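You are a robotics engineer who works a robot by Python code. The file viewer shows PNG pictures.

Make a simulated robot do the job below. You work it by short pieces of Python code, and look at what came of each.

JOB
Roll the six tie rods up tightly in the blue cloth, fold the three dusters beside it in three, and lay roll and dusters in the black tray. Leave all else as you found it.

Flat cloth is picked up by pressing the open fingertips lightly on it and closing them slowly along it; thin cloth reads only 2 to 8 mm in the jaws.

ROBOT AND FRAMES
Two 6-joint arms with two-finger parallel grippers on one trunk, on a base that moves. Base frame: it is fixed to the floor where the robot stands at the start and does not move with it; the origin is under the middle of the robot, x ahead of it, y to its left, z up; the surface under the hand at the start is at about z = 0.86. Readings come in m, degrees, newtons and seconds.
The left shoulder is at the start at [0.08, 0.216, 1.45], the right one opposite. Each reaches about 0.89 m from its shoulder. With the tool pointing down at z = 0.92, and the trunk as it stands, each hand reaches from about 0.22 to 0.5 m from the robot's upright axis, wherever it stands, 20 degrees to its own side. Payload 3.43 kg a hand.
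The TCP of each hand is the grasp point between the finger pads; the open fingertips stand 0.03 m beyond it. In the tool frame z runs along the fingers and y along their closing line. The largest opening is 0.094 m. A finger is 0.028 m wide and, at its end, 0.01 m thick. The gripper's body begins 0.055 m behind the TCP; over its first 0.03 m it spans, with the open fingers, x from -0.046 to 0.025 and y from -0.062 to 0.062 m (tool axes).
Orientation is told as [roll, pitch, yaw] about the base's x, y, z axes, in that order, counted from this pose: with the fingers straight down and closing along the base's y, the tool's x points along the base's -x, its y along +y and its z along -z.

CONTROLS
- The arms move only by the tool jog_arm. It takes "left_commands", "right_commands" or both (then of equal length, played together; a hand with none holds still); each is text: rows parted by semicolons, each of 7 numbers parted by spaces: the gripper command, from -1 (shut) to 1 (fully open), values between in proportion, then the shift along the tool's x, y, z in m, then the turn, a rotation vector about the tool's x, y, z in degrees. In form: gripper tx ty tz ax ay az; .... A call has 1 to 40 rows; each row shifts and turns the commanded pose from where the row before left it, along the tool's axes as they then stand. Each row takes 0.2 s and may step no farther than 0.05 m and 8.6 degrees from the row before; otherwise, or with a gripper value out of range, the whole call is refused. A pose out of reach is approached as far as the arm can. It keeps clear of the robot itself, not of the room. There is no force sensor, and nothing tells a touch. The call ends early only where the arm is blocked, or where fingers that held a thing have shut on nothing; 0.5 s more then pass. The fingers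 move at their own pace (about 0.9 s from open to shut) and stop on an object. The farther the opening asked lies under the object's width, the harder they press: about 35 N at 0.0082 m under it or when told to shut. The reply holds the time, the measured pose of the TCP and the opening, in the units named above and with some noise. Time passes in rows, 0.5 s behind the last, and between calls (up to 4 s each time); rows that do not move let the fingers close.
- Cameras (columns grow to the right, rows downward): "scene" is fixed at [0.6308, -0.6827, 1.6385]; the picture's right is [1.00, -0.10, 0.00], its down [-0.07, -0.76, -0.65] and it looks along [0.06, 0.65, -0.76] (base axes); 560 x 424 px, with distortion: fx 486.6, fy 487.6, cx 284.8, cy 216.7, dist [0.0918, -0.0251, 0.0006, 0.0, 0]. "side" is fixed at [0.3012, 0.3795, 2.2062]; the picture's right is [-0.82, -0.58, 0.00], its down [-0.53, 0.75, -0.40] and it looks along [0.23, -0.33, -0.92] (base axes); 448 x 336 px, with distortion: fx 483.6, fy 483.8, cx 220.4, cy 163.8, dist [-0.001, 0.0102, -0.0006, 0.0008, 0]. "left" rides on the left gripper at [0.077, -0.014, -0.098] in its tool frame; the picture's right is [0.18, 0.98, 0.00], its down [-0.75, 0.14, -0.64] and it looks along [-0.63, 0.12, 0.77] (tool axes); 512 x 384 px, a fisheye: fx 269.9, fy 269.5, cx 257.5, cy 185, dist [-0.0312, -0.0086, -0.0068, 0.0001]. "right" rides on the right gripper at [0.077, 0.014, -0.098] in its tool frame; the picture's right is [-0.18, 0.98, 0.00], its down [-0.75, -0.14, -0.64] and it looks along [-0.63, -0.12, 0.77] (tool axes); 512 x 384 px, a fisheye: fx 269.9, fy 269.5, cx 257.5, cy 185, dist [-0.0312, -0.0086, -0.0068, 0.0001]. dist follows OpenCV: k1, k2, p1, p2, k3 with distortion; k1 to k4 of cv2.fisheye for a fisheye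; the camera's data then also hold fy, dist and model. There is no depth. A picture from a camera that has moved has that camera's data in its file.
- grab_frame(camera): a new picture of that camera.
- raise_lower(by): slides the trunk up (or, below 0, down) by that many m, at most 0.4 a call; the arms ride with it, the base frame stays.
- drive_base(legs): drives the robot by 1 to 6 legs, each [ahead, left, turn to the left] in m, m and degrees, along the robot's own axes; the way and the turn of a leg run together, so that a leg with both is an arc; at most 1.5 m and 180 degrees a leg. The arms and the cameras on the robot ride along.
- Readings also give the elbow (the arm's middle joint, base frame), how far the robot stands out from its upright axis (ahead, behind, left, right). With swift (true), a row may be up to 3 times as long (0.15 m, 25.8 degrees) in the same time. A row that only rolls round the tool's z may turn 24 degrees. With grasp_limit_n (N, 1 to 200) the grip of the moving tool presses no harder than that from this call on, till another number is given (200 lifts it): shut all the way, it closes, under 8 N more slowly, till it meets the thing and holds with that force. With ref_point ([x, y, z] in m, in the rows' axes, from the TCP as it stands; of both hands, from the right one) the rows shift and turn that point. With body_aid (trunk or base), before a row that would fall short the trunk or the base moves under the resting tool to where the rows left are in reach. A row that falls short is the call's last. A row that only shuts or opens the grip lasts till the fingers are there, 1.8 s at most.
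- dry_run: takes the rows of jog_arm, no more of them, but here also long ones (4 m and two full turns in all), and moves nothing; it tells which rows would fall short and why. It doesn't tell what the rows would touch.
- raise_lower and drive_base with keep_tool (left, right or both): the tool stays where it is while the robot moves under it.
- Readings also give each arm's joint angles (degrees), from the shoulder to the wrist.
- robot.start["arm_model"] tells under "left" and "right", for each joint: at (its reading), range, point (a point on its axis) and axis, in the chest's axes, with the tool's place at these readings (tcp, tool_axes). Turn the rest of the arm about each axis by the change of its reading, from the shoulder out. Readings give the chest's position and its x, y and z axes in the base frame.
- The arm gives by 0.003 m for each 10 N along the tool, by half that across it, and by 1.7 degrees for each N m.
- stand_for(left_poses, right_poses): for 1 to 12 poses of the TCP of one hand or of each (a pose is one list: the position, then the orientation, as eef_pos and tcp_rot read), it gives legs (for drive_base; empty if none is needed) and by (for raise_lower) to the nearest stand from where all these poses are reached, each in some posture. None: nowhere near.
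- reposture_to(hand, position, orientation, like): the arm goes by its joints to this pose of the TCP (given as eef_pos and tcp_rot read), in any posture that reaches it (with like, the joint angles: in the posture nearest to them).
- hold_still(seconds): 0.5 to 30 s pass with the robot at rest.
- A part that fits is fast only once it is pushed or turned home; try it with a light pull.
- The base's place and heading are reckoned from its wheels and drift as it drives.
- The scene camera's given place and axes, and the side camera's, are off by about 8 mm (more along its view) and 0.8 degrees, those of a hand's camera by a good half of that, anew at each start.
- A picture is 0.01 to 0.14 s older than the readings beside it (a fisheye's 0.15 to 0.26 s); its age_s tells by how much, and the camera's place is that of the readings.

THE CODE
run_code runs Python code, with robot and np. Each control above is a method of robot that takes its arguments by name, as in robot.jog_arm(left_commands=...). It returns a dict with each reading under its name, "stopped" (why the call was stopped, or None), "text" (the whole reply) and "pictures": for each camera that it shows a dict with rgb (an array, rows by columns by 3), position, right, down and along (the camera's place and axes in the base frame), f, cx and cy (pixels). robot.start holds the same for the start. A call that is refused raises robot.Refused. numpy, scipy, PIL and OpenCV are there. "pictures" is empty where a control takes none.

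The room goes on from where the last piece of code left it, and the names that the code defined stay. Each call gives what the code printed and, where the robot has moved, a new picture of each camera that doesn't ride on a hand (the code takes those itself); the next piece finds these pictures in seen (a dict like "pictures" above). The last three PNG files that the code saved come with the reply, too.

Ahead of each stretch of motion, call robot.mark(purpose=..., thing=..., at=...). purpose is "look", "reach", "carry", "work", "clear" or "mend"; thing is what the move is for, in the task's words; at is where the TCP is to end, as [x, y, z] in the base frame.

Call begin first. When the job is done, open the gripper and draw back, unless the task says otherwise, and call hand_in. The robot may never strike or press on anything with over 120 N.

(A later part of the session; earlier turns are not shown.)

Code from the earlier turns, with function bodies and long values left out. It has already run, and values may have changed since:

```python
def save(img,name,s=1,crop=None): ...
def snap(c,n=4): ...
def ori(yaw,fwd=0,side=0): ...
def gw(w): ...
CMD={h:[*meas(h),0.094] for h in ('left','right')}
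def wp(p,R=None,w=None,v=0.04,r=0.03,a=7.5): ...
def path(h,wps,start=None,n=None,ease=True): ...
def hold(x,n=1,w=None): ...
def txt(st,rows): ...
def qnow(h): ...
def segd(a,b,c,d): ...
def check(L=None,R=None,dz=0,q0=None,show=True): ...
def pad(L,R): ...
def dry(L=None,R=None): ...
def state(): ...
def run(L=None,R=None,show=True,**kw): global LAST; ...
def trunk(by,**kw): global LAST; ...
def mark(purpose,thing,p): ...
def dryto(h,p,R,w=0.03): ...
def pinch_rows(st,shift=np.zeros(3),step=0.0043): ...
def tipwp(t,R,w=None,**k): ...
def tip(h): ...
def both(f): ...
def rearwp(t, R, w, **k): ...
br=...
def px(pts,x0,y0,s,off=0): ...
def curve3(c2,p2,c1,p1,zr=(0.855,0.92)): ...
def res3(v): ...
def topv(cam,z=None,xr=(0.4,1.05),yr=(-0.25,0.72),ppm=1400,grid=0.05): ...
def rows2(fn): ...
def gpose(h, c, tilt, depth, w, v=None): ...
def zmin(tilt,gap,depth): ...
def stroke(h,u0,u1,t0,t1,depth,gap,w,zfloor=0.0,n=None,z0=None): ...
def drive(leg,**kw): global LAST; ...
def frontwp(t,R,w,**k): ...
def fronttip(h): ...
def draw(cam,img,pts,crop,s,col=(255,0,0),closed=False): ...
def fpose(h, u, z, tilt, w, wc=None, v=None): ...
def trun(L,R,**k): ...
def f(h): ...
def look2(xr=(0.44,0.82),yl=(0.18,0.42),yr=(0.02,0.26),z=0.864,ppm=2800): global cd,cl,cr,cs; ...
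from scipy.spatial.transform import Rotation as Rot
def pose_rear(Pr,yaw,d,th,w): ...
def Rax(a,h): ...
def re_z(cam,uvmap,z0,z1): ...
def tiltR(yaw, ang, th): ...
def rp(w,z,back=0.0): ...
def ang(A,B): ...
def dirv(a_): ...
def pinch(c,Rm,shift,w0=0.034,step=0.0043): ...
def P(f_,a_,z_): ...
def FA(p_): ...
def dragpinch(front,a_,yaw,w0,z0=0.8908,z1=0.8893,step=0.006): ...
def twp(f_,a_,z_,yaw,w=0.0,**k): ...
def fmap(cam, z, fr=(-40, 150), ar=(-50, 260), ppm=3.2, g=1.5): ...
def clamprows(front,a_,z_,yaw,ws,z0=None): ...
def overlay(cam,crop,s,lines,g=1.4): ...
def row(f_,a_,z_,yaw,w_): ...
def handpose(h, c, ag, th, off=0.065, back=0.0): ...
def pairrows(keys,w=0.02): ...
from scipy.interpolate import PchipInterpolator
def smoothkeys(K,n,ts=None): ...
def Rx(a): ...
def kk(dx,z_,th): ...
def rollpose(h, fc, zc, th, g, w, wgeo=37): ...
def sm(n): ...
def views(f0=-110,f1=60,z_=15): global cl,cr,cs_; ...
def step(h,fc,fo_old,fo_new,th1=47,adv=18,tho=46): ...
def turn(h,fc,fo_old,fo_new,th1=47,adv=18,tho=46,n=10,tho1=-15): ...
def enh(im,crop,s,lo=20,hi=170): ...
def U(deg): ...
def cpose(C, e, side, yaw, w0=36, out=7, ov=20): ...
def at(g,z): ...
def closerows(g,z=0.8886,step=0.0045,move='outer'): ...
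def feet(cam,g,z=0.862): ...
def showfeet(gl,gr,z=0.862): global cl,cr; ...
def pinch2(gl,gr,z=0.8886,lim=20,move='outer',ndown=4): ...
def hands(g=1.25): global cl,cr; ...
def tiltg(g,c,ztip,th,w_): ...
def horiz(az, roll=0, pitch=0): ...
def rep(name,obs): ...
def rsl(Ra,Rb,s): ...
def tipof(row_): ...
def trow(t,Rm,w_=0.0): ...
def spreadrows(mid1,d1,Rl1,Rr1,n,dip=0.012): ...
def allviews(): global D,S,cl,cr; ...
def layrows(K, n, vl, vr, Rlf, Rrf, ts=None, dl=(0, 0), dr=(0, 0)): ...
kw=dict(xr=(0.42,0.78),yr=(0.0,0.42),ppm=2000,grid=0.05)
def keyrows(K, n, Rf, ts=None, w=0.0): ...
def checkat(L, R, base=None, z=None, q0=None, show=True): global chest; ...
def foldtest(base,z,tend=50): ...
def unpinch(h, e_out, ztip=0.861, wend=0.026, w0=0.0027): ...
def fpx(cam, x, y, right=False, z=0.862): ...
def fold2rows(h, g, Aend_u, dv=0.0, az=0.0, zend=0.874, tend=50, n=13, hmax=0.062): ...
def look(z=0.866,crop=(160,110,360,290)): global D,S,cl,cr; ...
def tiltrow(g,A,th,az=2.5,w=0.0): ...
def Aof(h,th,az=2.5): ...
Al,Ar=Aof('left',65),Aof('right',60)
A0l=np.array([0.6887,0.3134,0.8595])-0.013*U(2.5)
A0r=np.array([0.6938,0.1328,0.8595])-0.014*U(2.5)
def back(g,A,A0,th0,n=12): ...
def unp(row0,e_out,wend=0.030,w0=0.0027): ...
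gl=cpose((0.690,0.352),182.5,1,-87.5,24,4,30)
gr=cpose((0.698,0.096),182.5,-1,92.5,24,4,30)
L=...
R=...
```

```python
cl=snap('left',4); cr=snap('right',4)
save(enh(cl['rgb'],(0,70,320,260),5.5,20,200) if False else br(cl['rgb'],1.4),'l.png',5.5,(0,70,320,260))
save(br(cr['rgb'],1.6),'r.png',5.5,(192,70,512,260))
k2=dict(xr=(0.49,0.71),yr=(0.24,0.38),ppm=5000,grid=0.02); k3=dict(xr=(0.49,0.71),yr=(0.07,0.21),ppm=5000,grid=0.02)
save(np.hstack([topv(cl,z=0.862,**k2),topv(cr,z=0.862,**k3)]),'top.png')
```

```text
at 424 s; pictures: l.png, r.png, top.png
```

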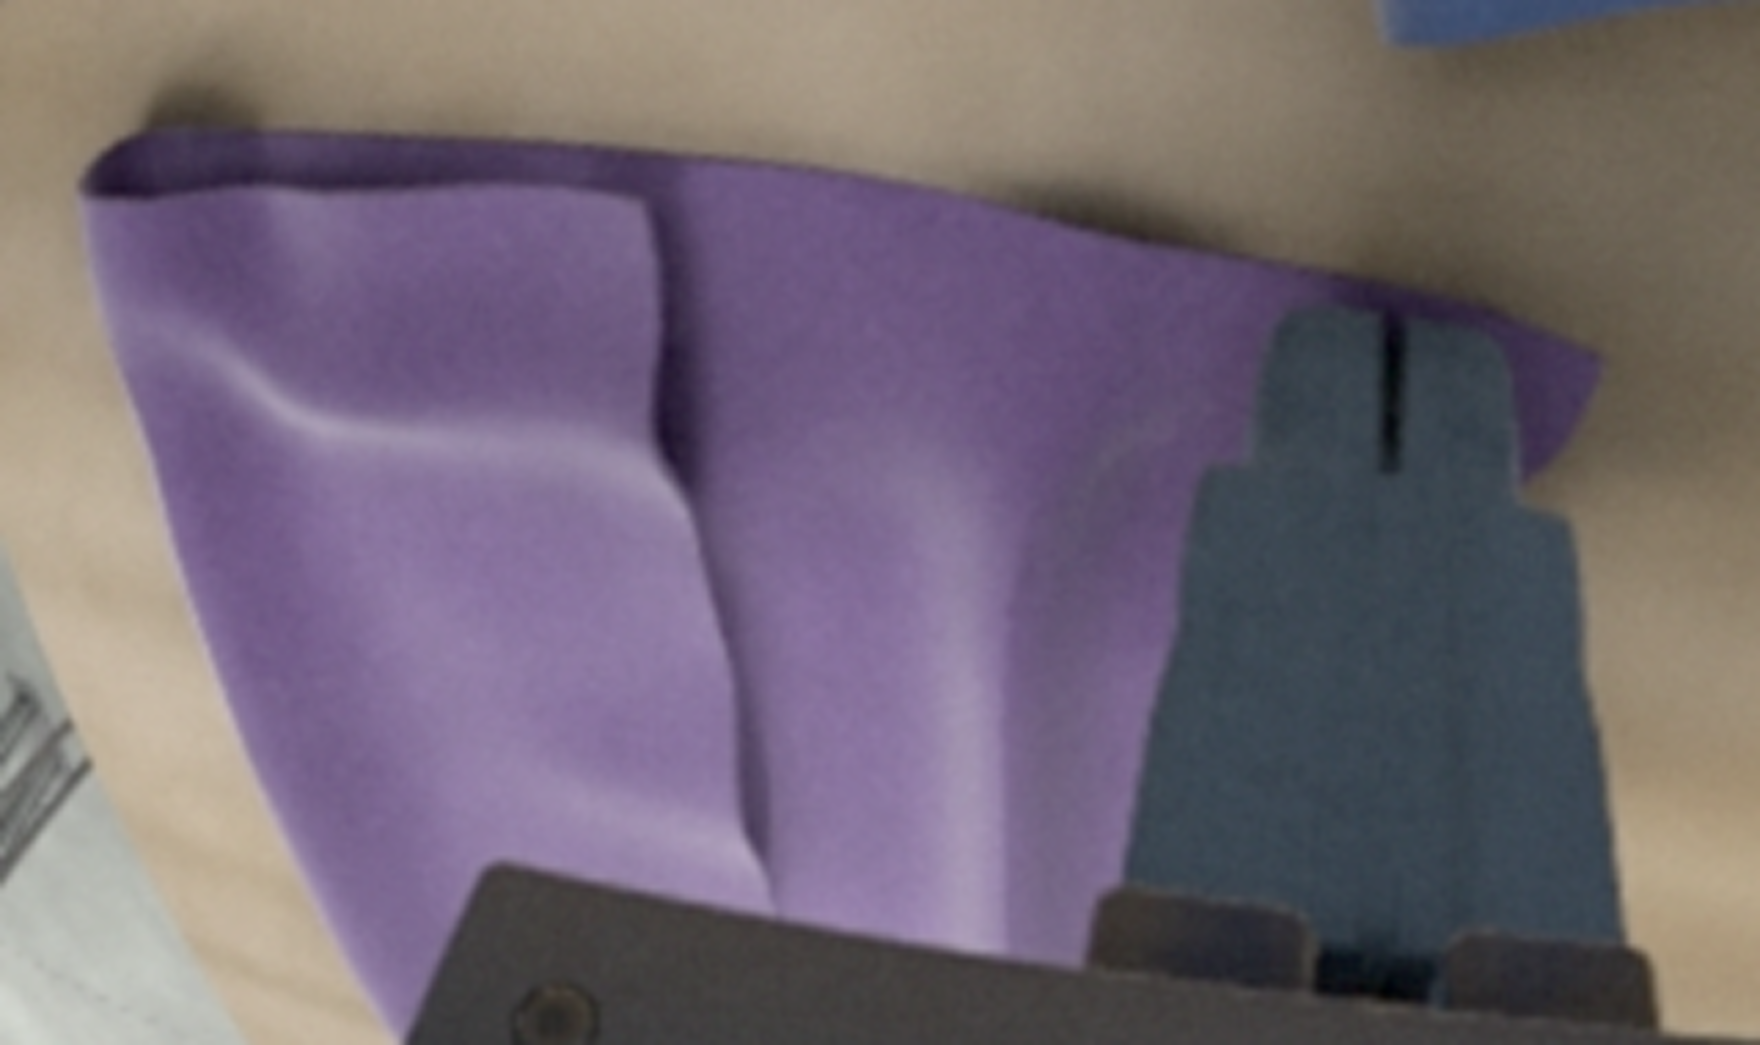

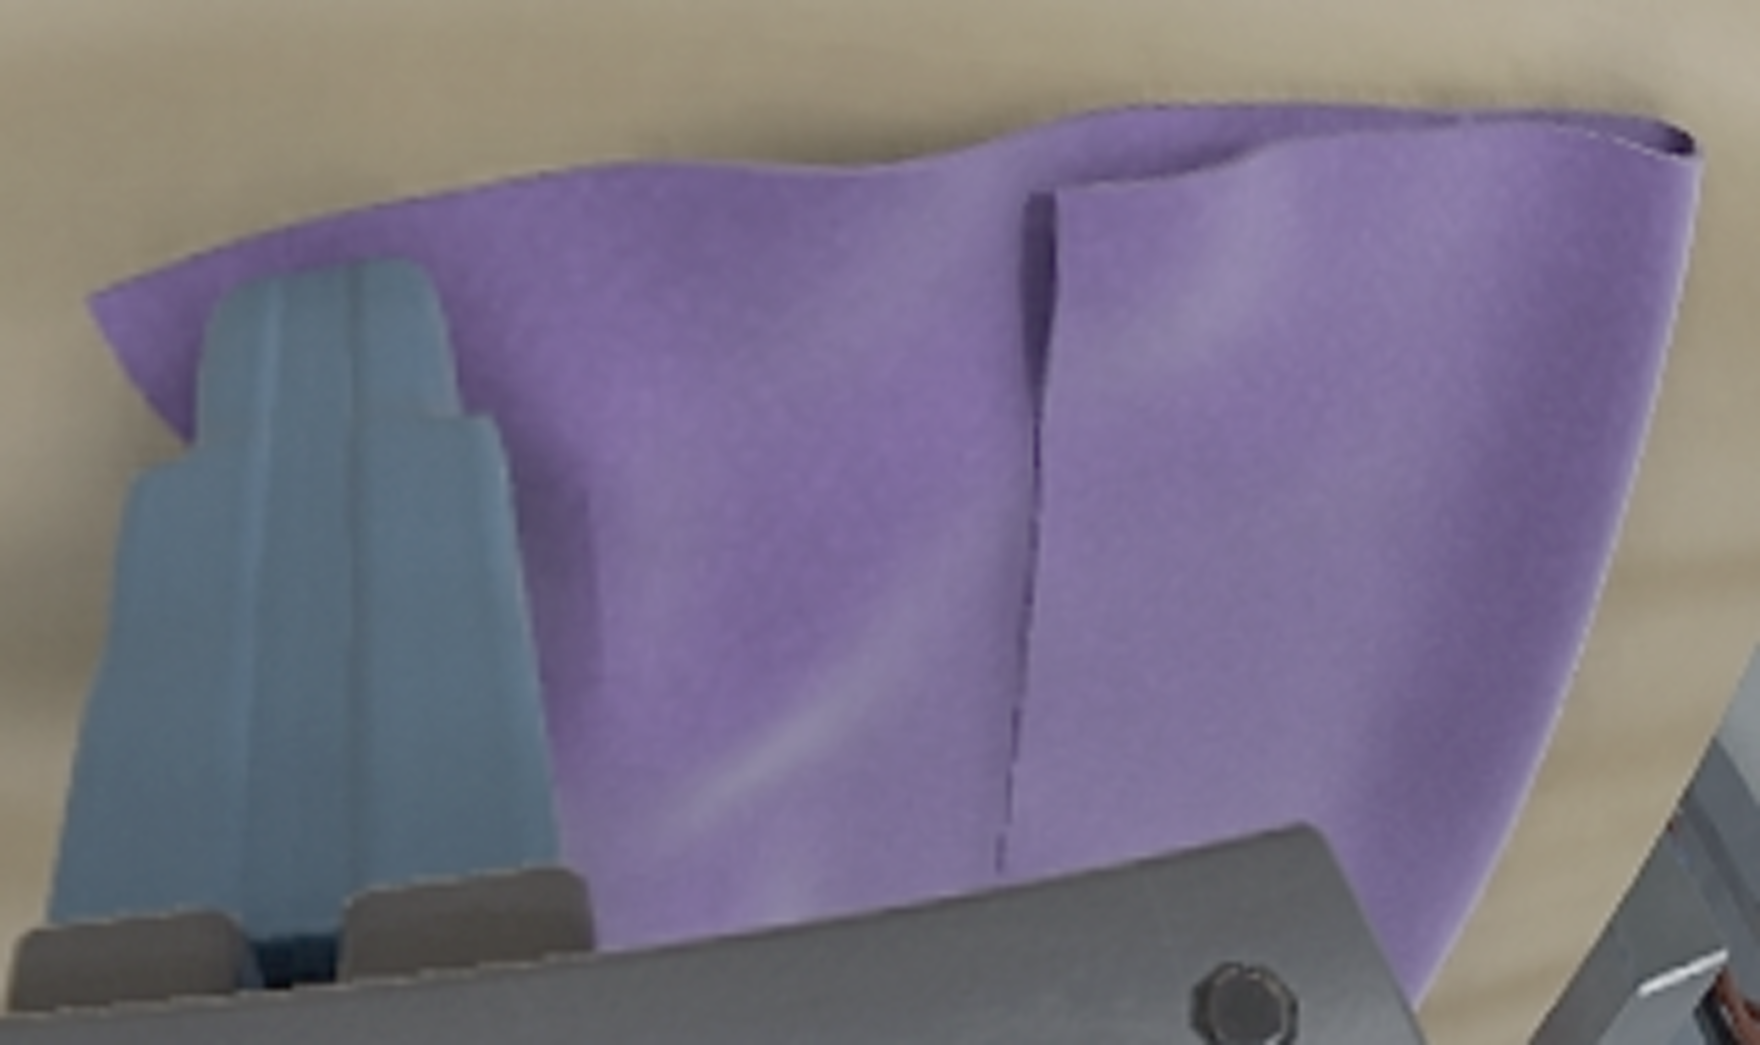

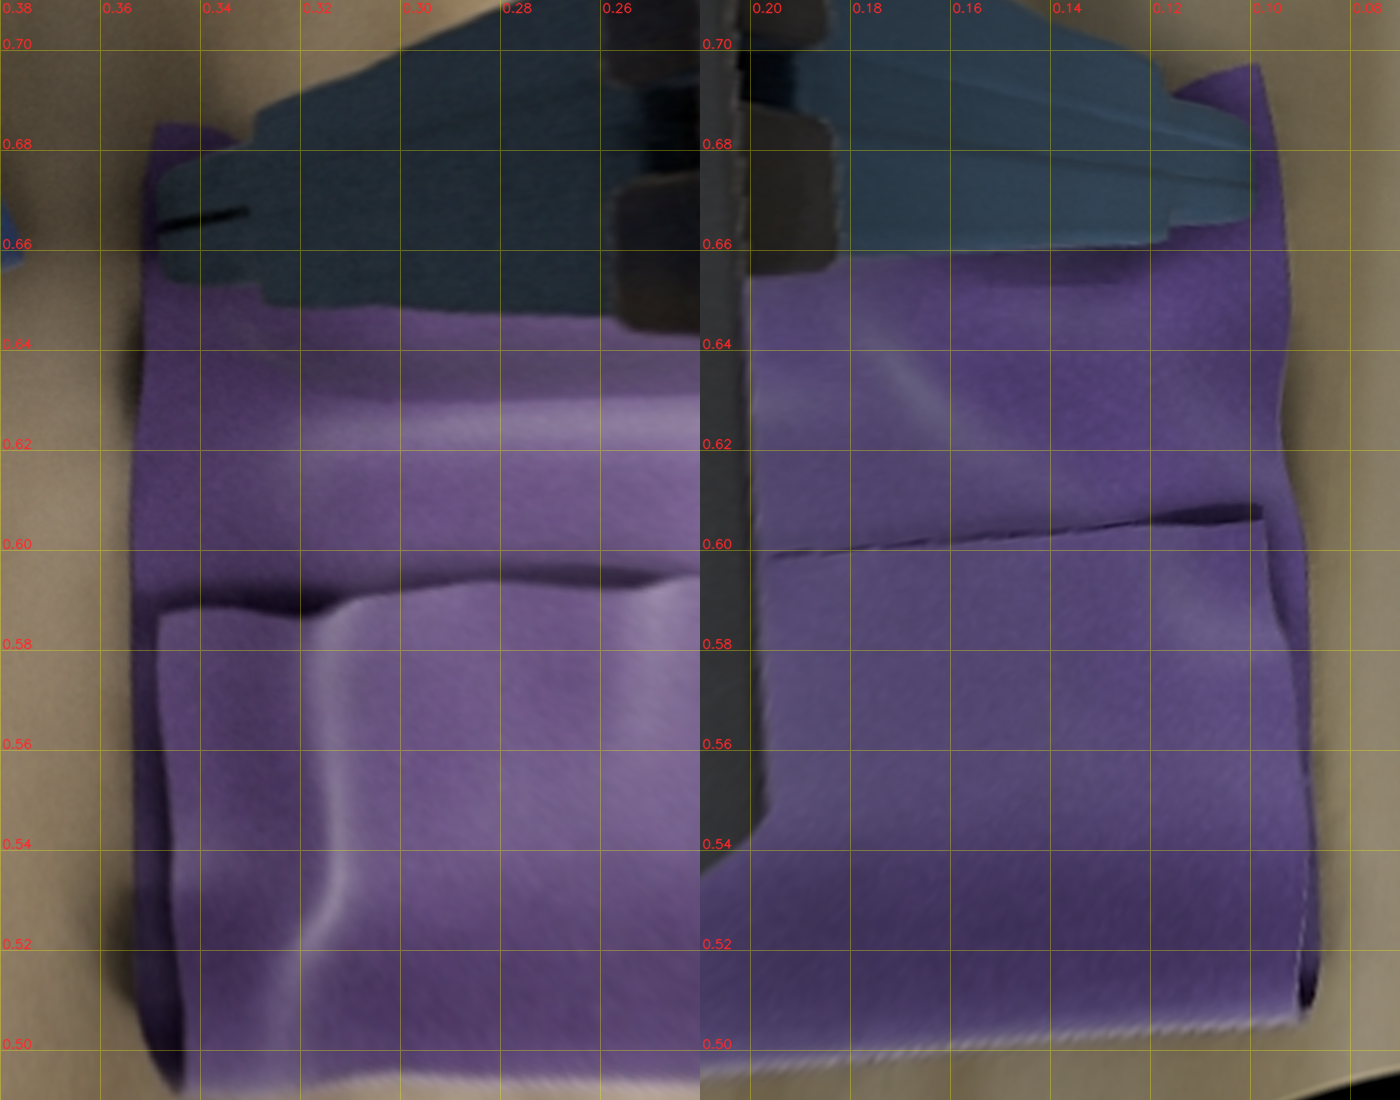

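```python
def rev(h,g):
    t0=tipof(CMD[h]); t0[2]=0.8598; Rm=CMD[h][1]
    return [trow(t0+U(2.5)*l_/2,Rm,w_) for w_,l_ in ((0.013,0.0),(0.019,0.004),(0.022,0.012),(0.022,0.019),(0.022,0.022))]
L=rev('left',gl);R=rev('right',gr)
gl=cpose((0.691,0.351),182.5,1,-87.5,34,8,18); gr=cpose((0.699,0.096),182.5,-1,92.5,34,8,18)
L+=path('left',[wp(L[-1][0]+[0,0,0.012],None,0.022,v=0.012,r=0.005),wp(at(gl,0.912),gl['R'],gl['w0'],v=0.012)],start=L[-1])
R+=path('right',[wp(R[-1][0]+[0,0,0.012],None,0.022,v=0.012,r=0.005),wp(at(gr,0.912),gr['R'],gr['w0'],v=0.012)],start=R[-1])
mark('mend','purple duster',at(gl,0.8886))
trun(L,R); showfeet(gl,gr)
```

```text
left joints allow a turn about the tool's z of: [80.0, -250.0]
right joints allow a turn about the tool's z of: [240.0, -100.0]
left [0.6655 0.3467 0.9123] rpy [ -0.2  -0.1 -87.4] w 0.0338 err mm [-0.7  0.8  0.3] deg 0.2 q [ -1.  19.  68.   0. -88. -86.]
right [0.6747 0.1003 0.9113] rpy [-0.   0.1 92.5] w 0.0338 err mm [ 0.9  1.4 -0.7] deg 0.1 q [-20.  28.  55.  -0. -82. -73.]
t 426.6 chest [0.116 0.148 1.5  ]
at 427 s; pictures: scene, side, hands.png
```

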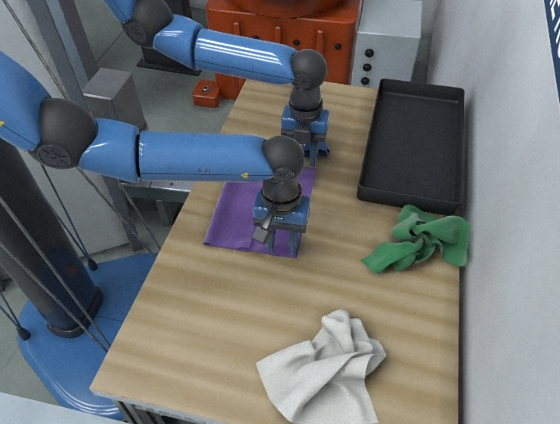

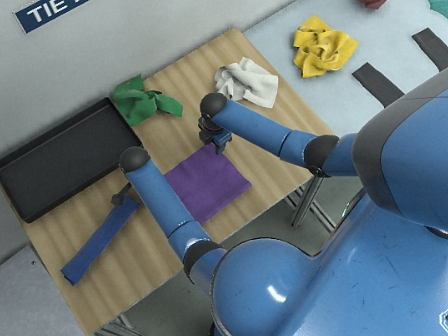

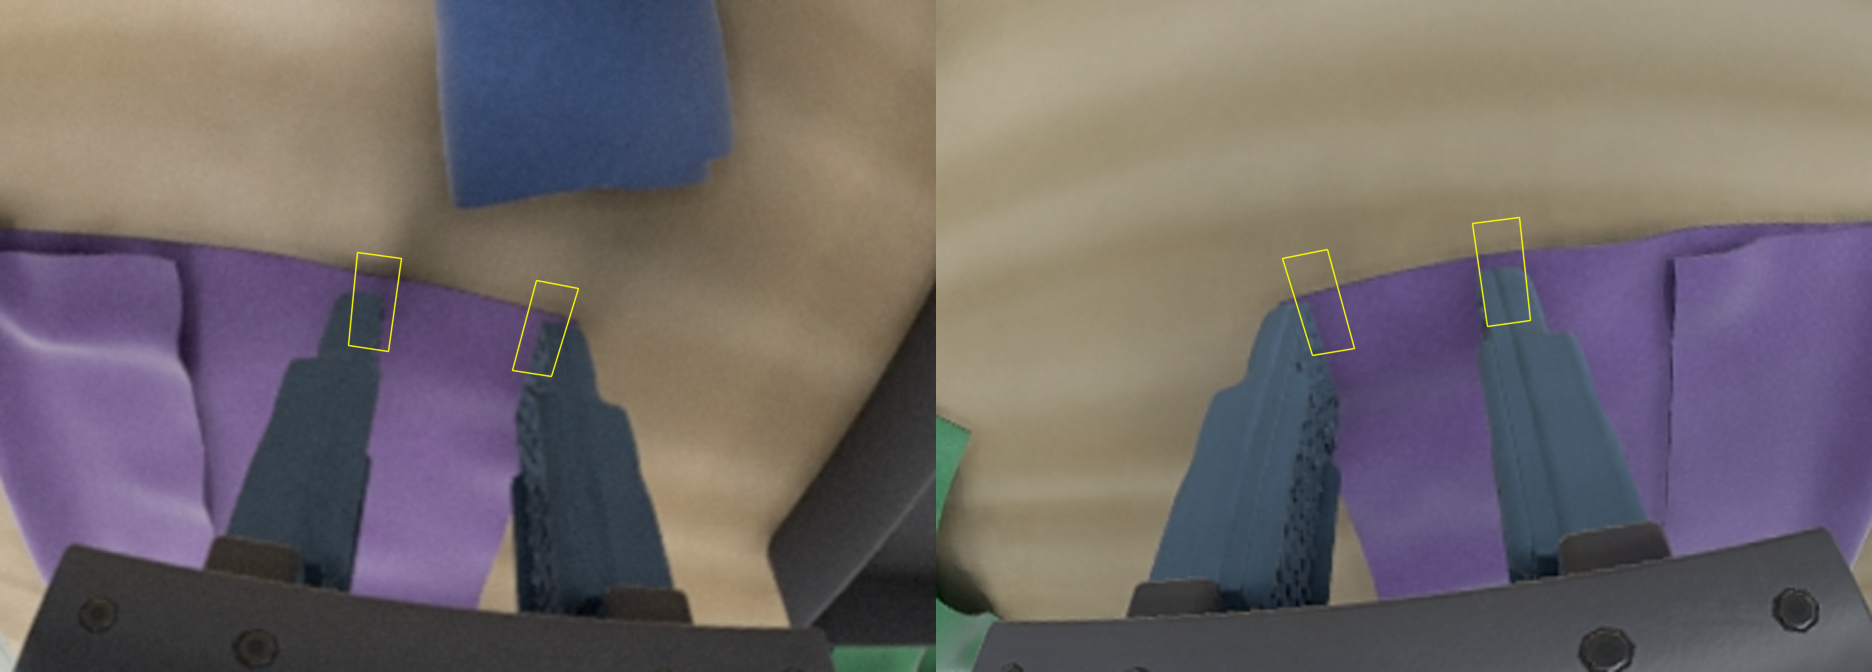

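```python
S=snap('scene',4);D=snap('side',4)
print('L edge',fpx(cl,530,312).round(4),fpx(cl,385,274).round(4),'far',fpx(cl,505,500).round(4),fpx(cl,480,600).round(4))
print('R corner',fpx(cr,1280,302,True).round(4),fpx(cr,1490,255,True).round(4),'far',fpx(cr,1345,510,True).round(4),fpx(cr,1378,595,True).round(4))
save(np.hstack([topv(S,z=0.862,**kw),topv(D,z=0.862,**kw)]),'top.png')
save(np.hstack([topv(cl,z=0.862,xr=(0.49,0.72),yr=(0.24,0.38),ppm=4500,grid=0.02),topv(cr,z=0.862,xr=(0.49,0.72),yr=(0.07,0.21),ppm=4500,grid=0.02)]),'top2.png')
```

```text
L edge [0.6834 0.3514 0.862 ] [0.6452 0.3539 0.862 ] far [0.6945 0.2836 0.862 ] [0.6994 0.2278 0.862 ]
R corner [0.7058 0.0974 0.862 ] [0.654  0.0926 0.862 ] far [0.7044 0.1704 0.862 ] [0.702  0.2152 0.862 ]
at 427 s; pictures: top.png, top2.png
```

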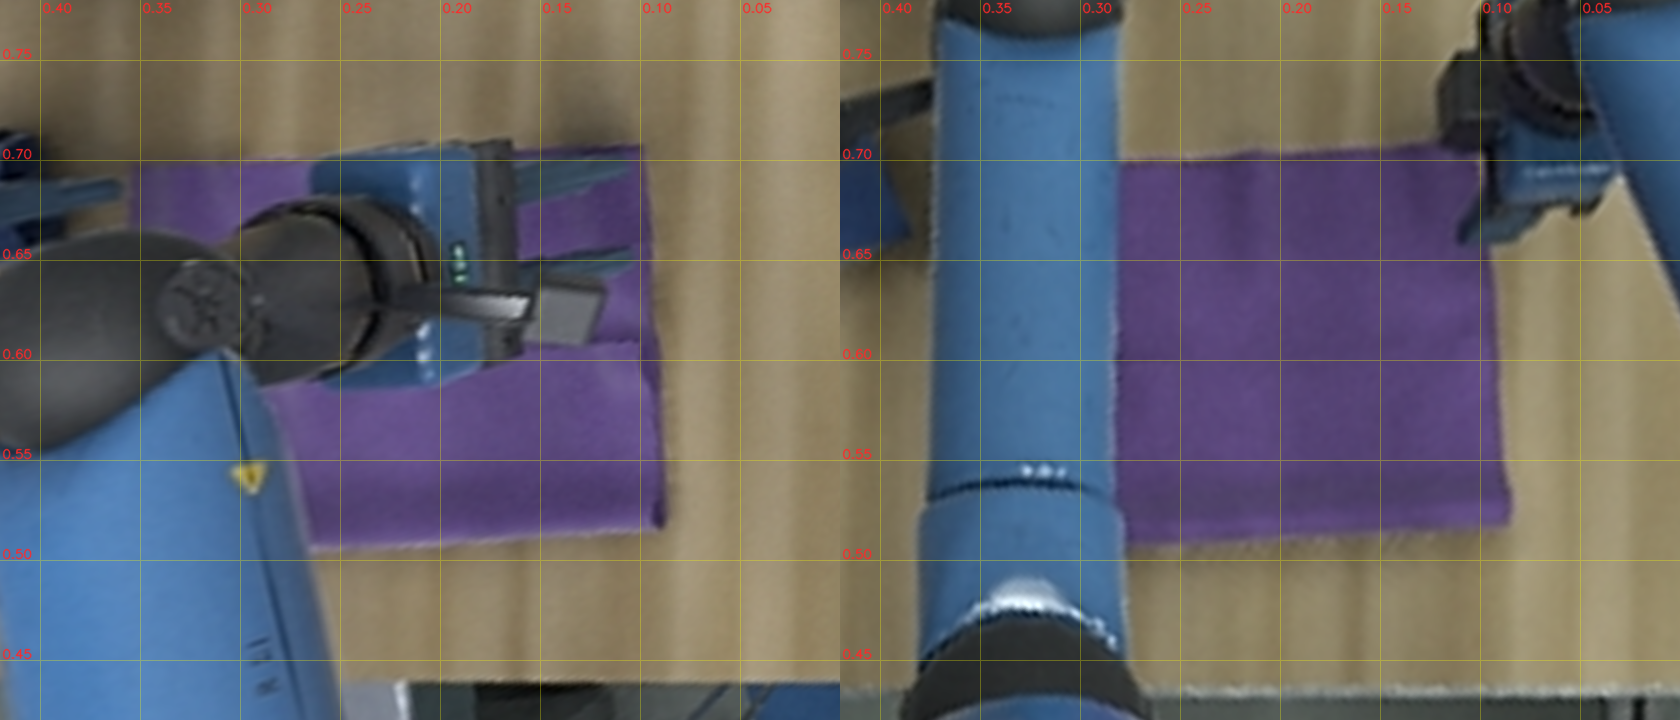

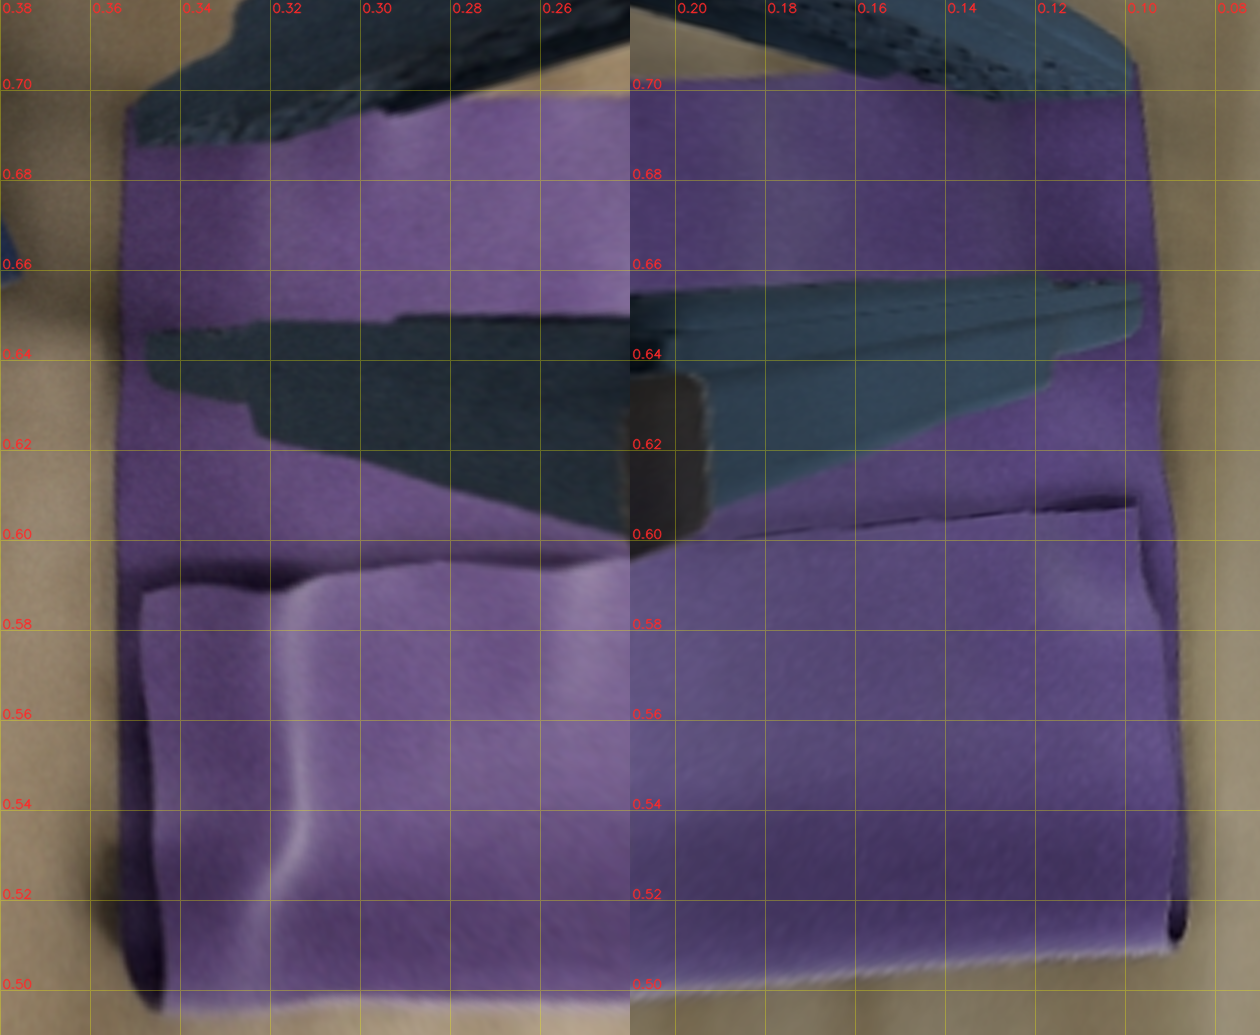

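```python
gl=cpose((0.697,0.351),182.5,1,-87.5,34,7.5,18); gr=cpose((0.704,0.096),182.5,-1,92.5,34,7.5,18)
mark('reach','purple duster',at(gl,0.8886))
pinch2(gl,gr,0.8886,20,'outer',3)
look(0.862)
```

```text
left joints allow a turn about the tool's z of: [80.0, -250.0]
right joints allow a turn about the tool's z of: [240.0, -100.0]
left [0.6581 0.3457 0.8917] rpy [  0.3   0.  -87.4] w 0.0015 err mm [0.9 0.4 3.1] deg 0.3 q [ -2.  18.  66.   0. -84. -85.]
right [0.6667 0.1006 0.8914] rpy [-0.3 -0.3 92.5] w 0.0019 err mm [2.9 2.3 2.8] deg 0.4 q [-20.  27.  52.   0. -79. -73.]
t 430.2 chest [0.115 0.148 1.5  ]
at 430 s; pictures: scene, side, top.png, hands.png, sc.png
```

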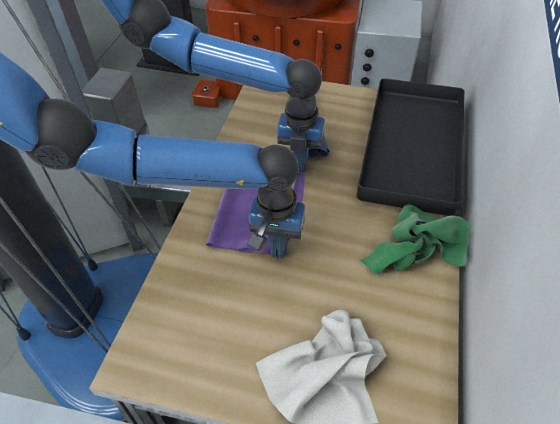

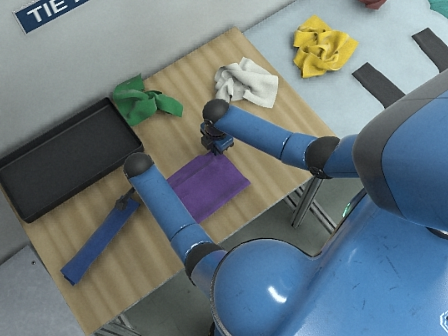

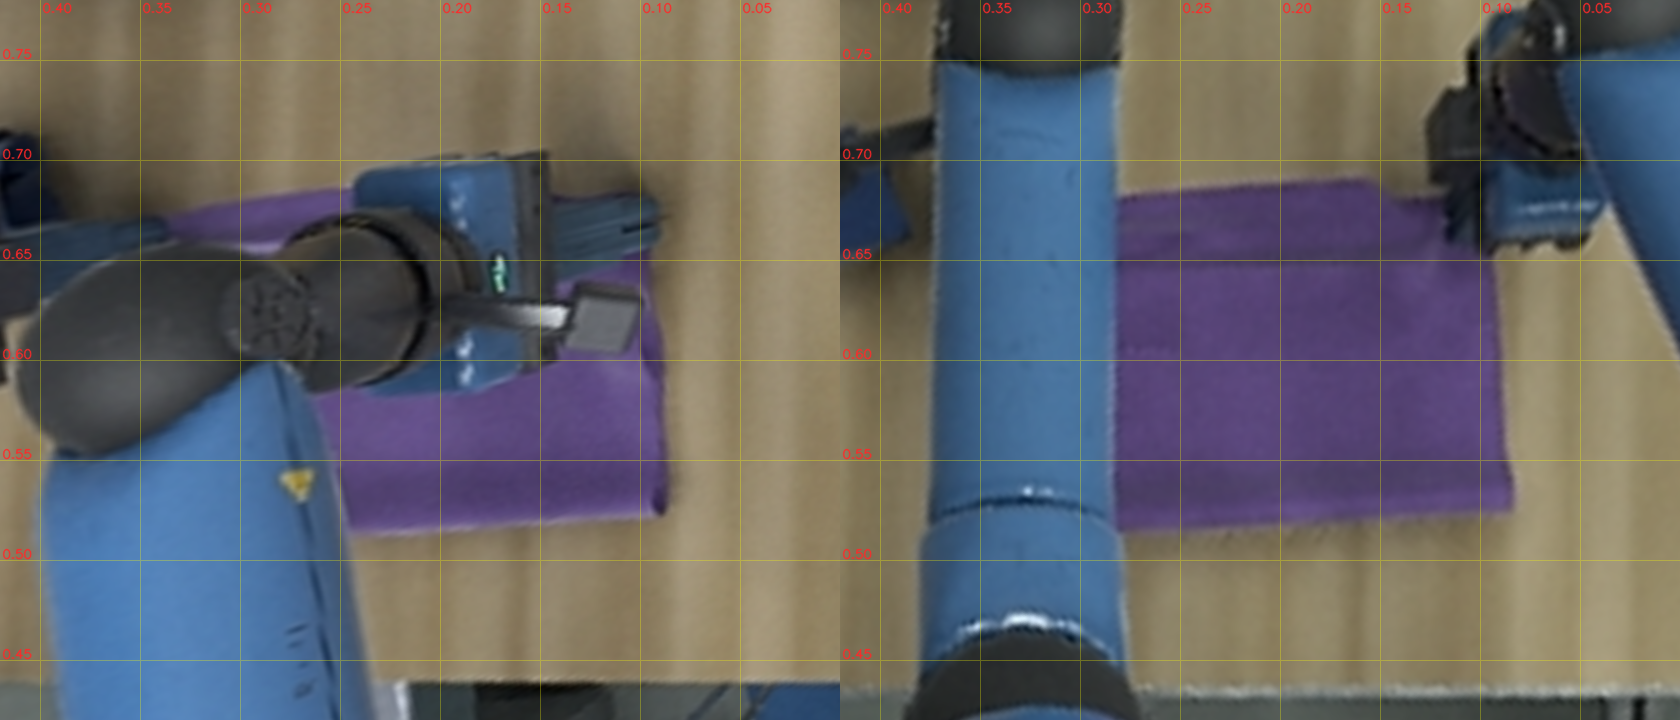

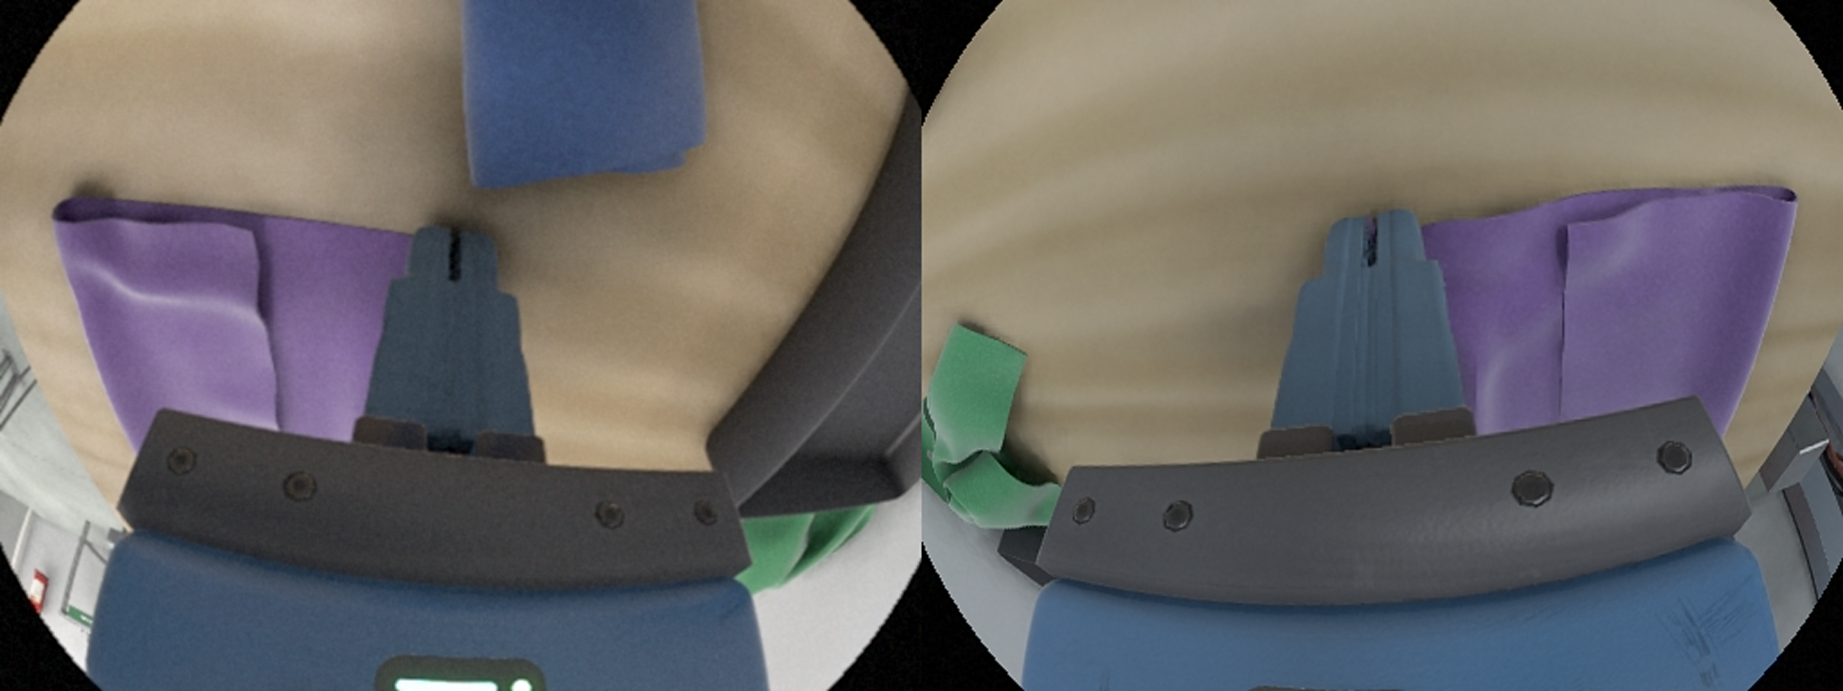

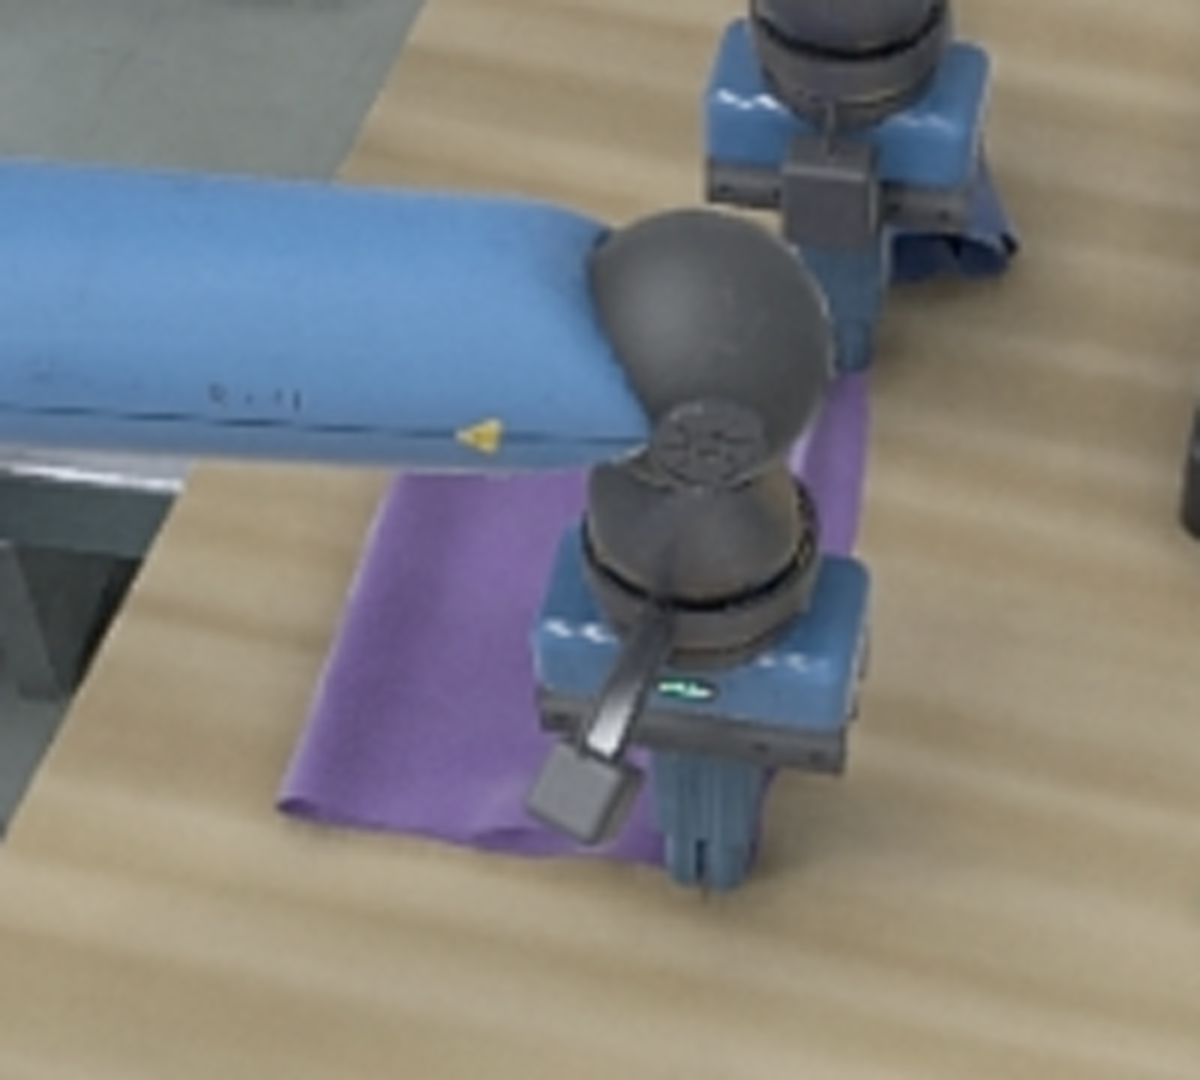

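```python
def fold3rows(h,g,d,az=2.5,zend=0.880,tend=50,n=12,hmax=0.047,dv=0.0):
    f=U(az); l=U(az+90); t0=tipof(CMD[h]); t0[2]=0.860
    K=np.array([[0,0,0],[0.09,0.45*hmax,0.08],[0.31,0.88*hmax,0.3],[0.59,hmax,0.58],[0.86,0.78*hmax,0.85],[1,zend-0.860,1]])
    ts=np.r_[0,np.cumsum(np.hypot(np.diff(K[:,0])*d,np.diff(K[:,1])))]; ts/=ts[-1]
    return [trow(t0-f*d*q[0]+l*dv*q[0]+[0,0,q[1]],Rot.from_rotvec(-np.radians(q[2]*tend)*l).as_matrix()@g['R'],0.0) for q in PchipInterpolator(ts,K)(sm(n))]
L=fold3rows('left',gl,0.098);R=fold3rows('right',gr,0.096)
print(tipof(L[-1]),tipof(R[-1]),max(ang(a[1],b[1]) for a,b in zip(L,L[1:])))
check(L,R)
mark('work','purple duster',L[-1][0])
trun(L,R); look()
```

```text
[0.5593 0.341  0.88  ] [0.568  0.0941 0.88  ] 6.7365220979288525
left n 12 margins [ 98.  42.  43. 143.  30.  87.] bad [] maxstep 10 q end [ -9. -24.  98. -21. -26. -64.]
right n 12 margins [ 68.  52.  51. 121.  32.  99.] bad [] maxstep 8 q end [-39. -14.  91. -43. -41. -30.]
arm clearance 0.143 at row 4
left joints allow a turn about the tool's z of: [110.0, -230.0]
right joints allow a turn about the tool's z of: [200.0, -140.0]
left [0.5358 0.3413 0.9005] rpy [ 49.9  -0.1 -87.3] w 0.0015 err mm [-0.5  1.3  1.2] deg 0.2 q [ -8. -24.  98. -20. -27. -64.]
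right [0.5453 0.0941 0.8994] rpy [-49.9   0.2  92.4] w 0.0019 err mm [0.3 1.1 0.1] deg 0.3 q [-39. -14.  91. -43. -42. -30.]
t 433.1 chest [0.116 0.148 1.5  ]
at 433 s; pictures: scene, side, top.png, hands.png, sc.png
```

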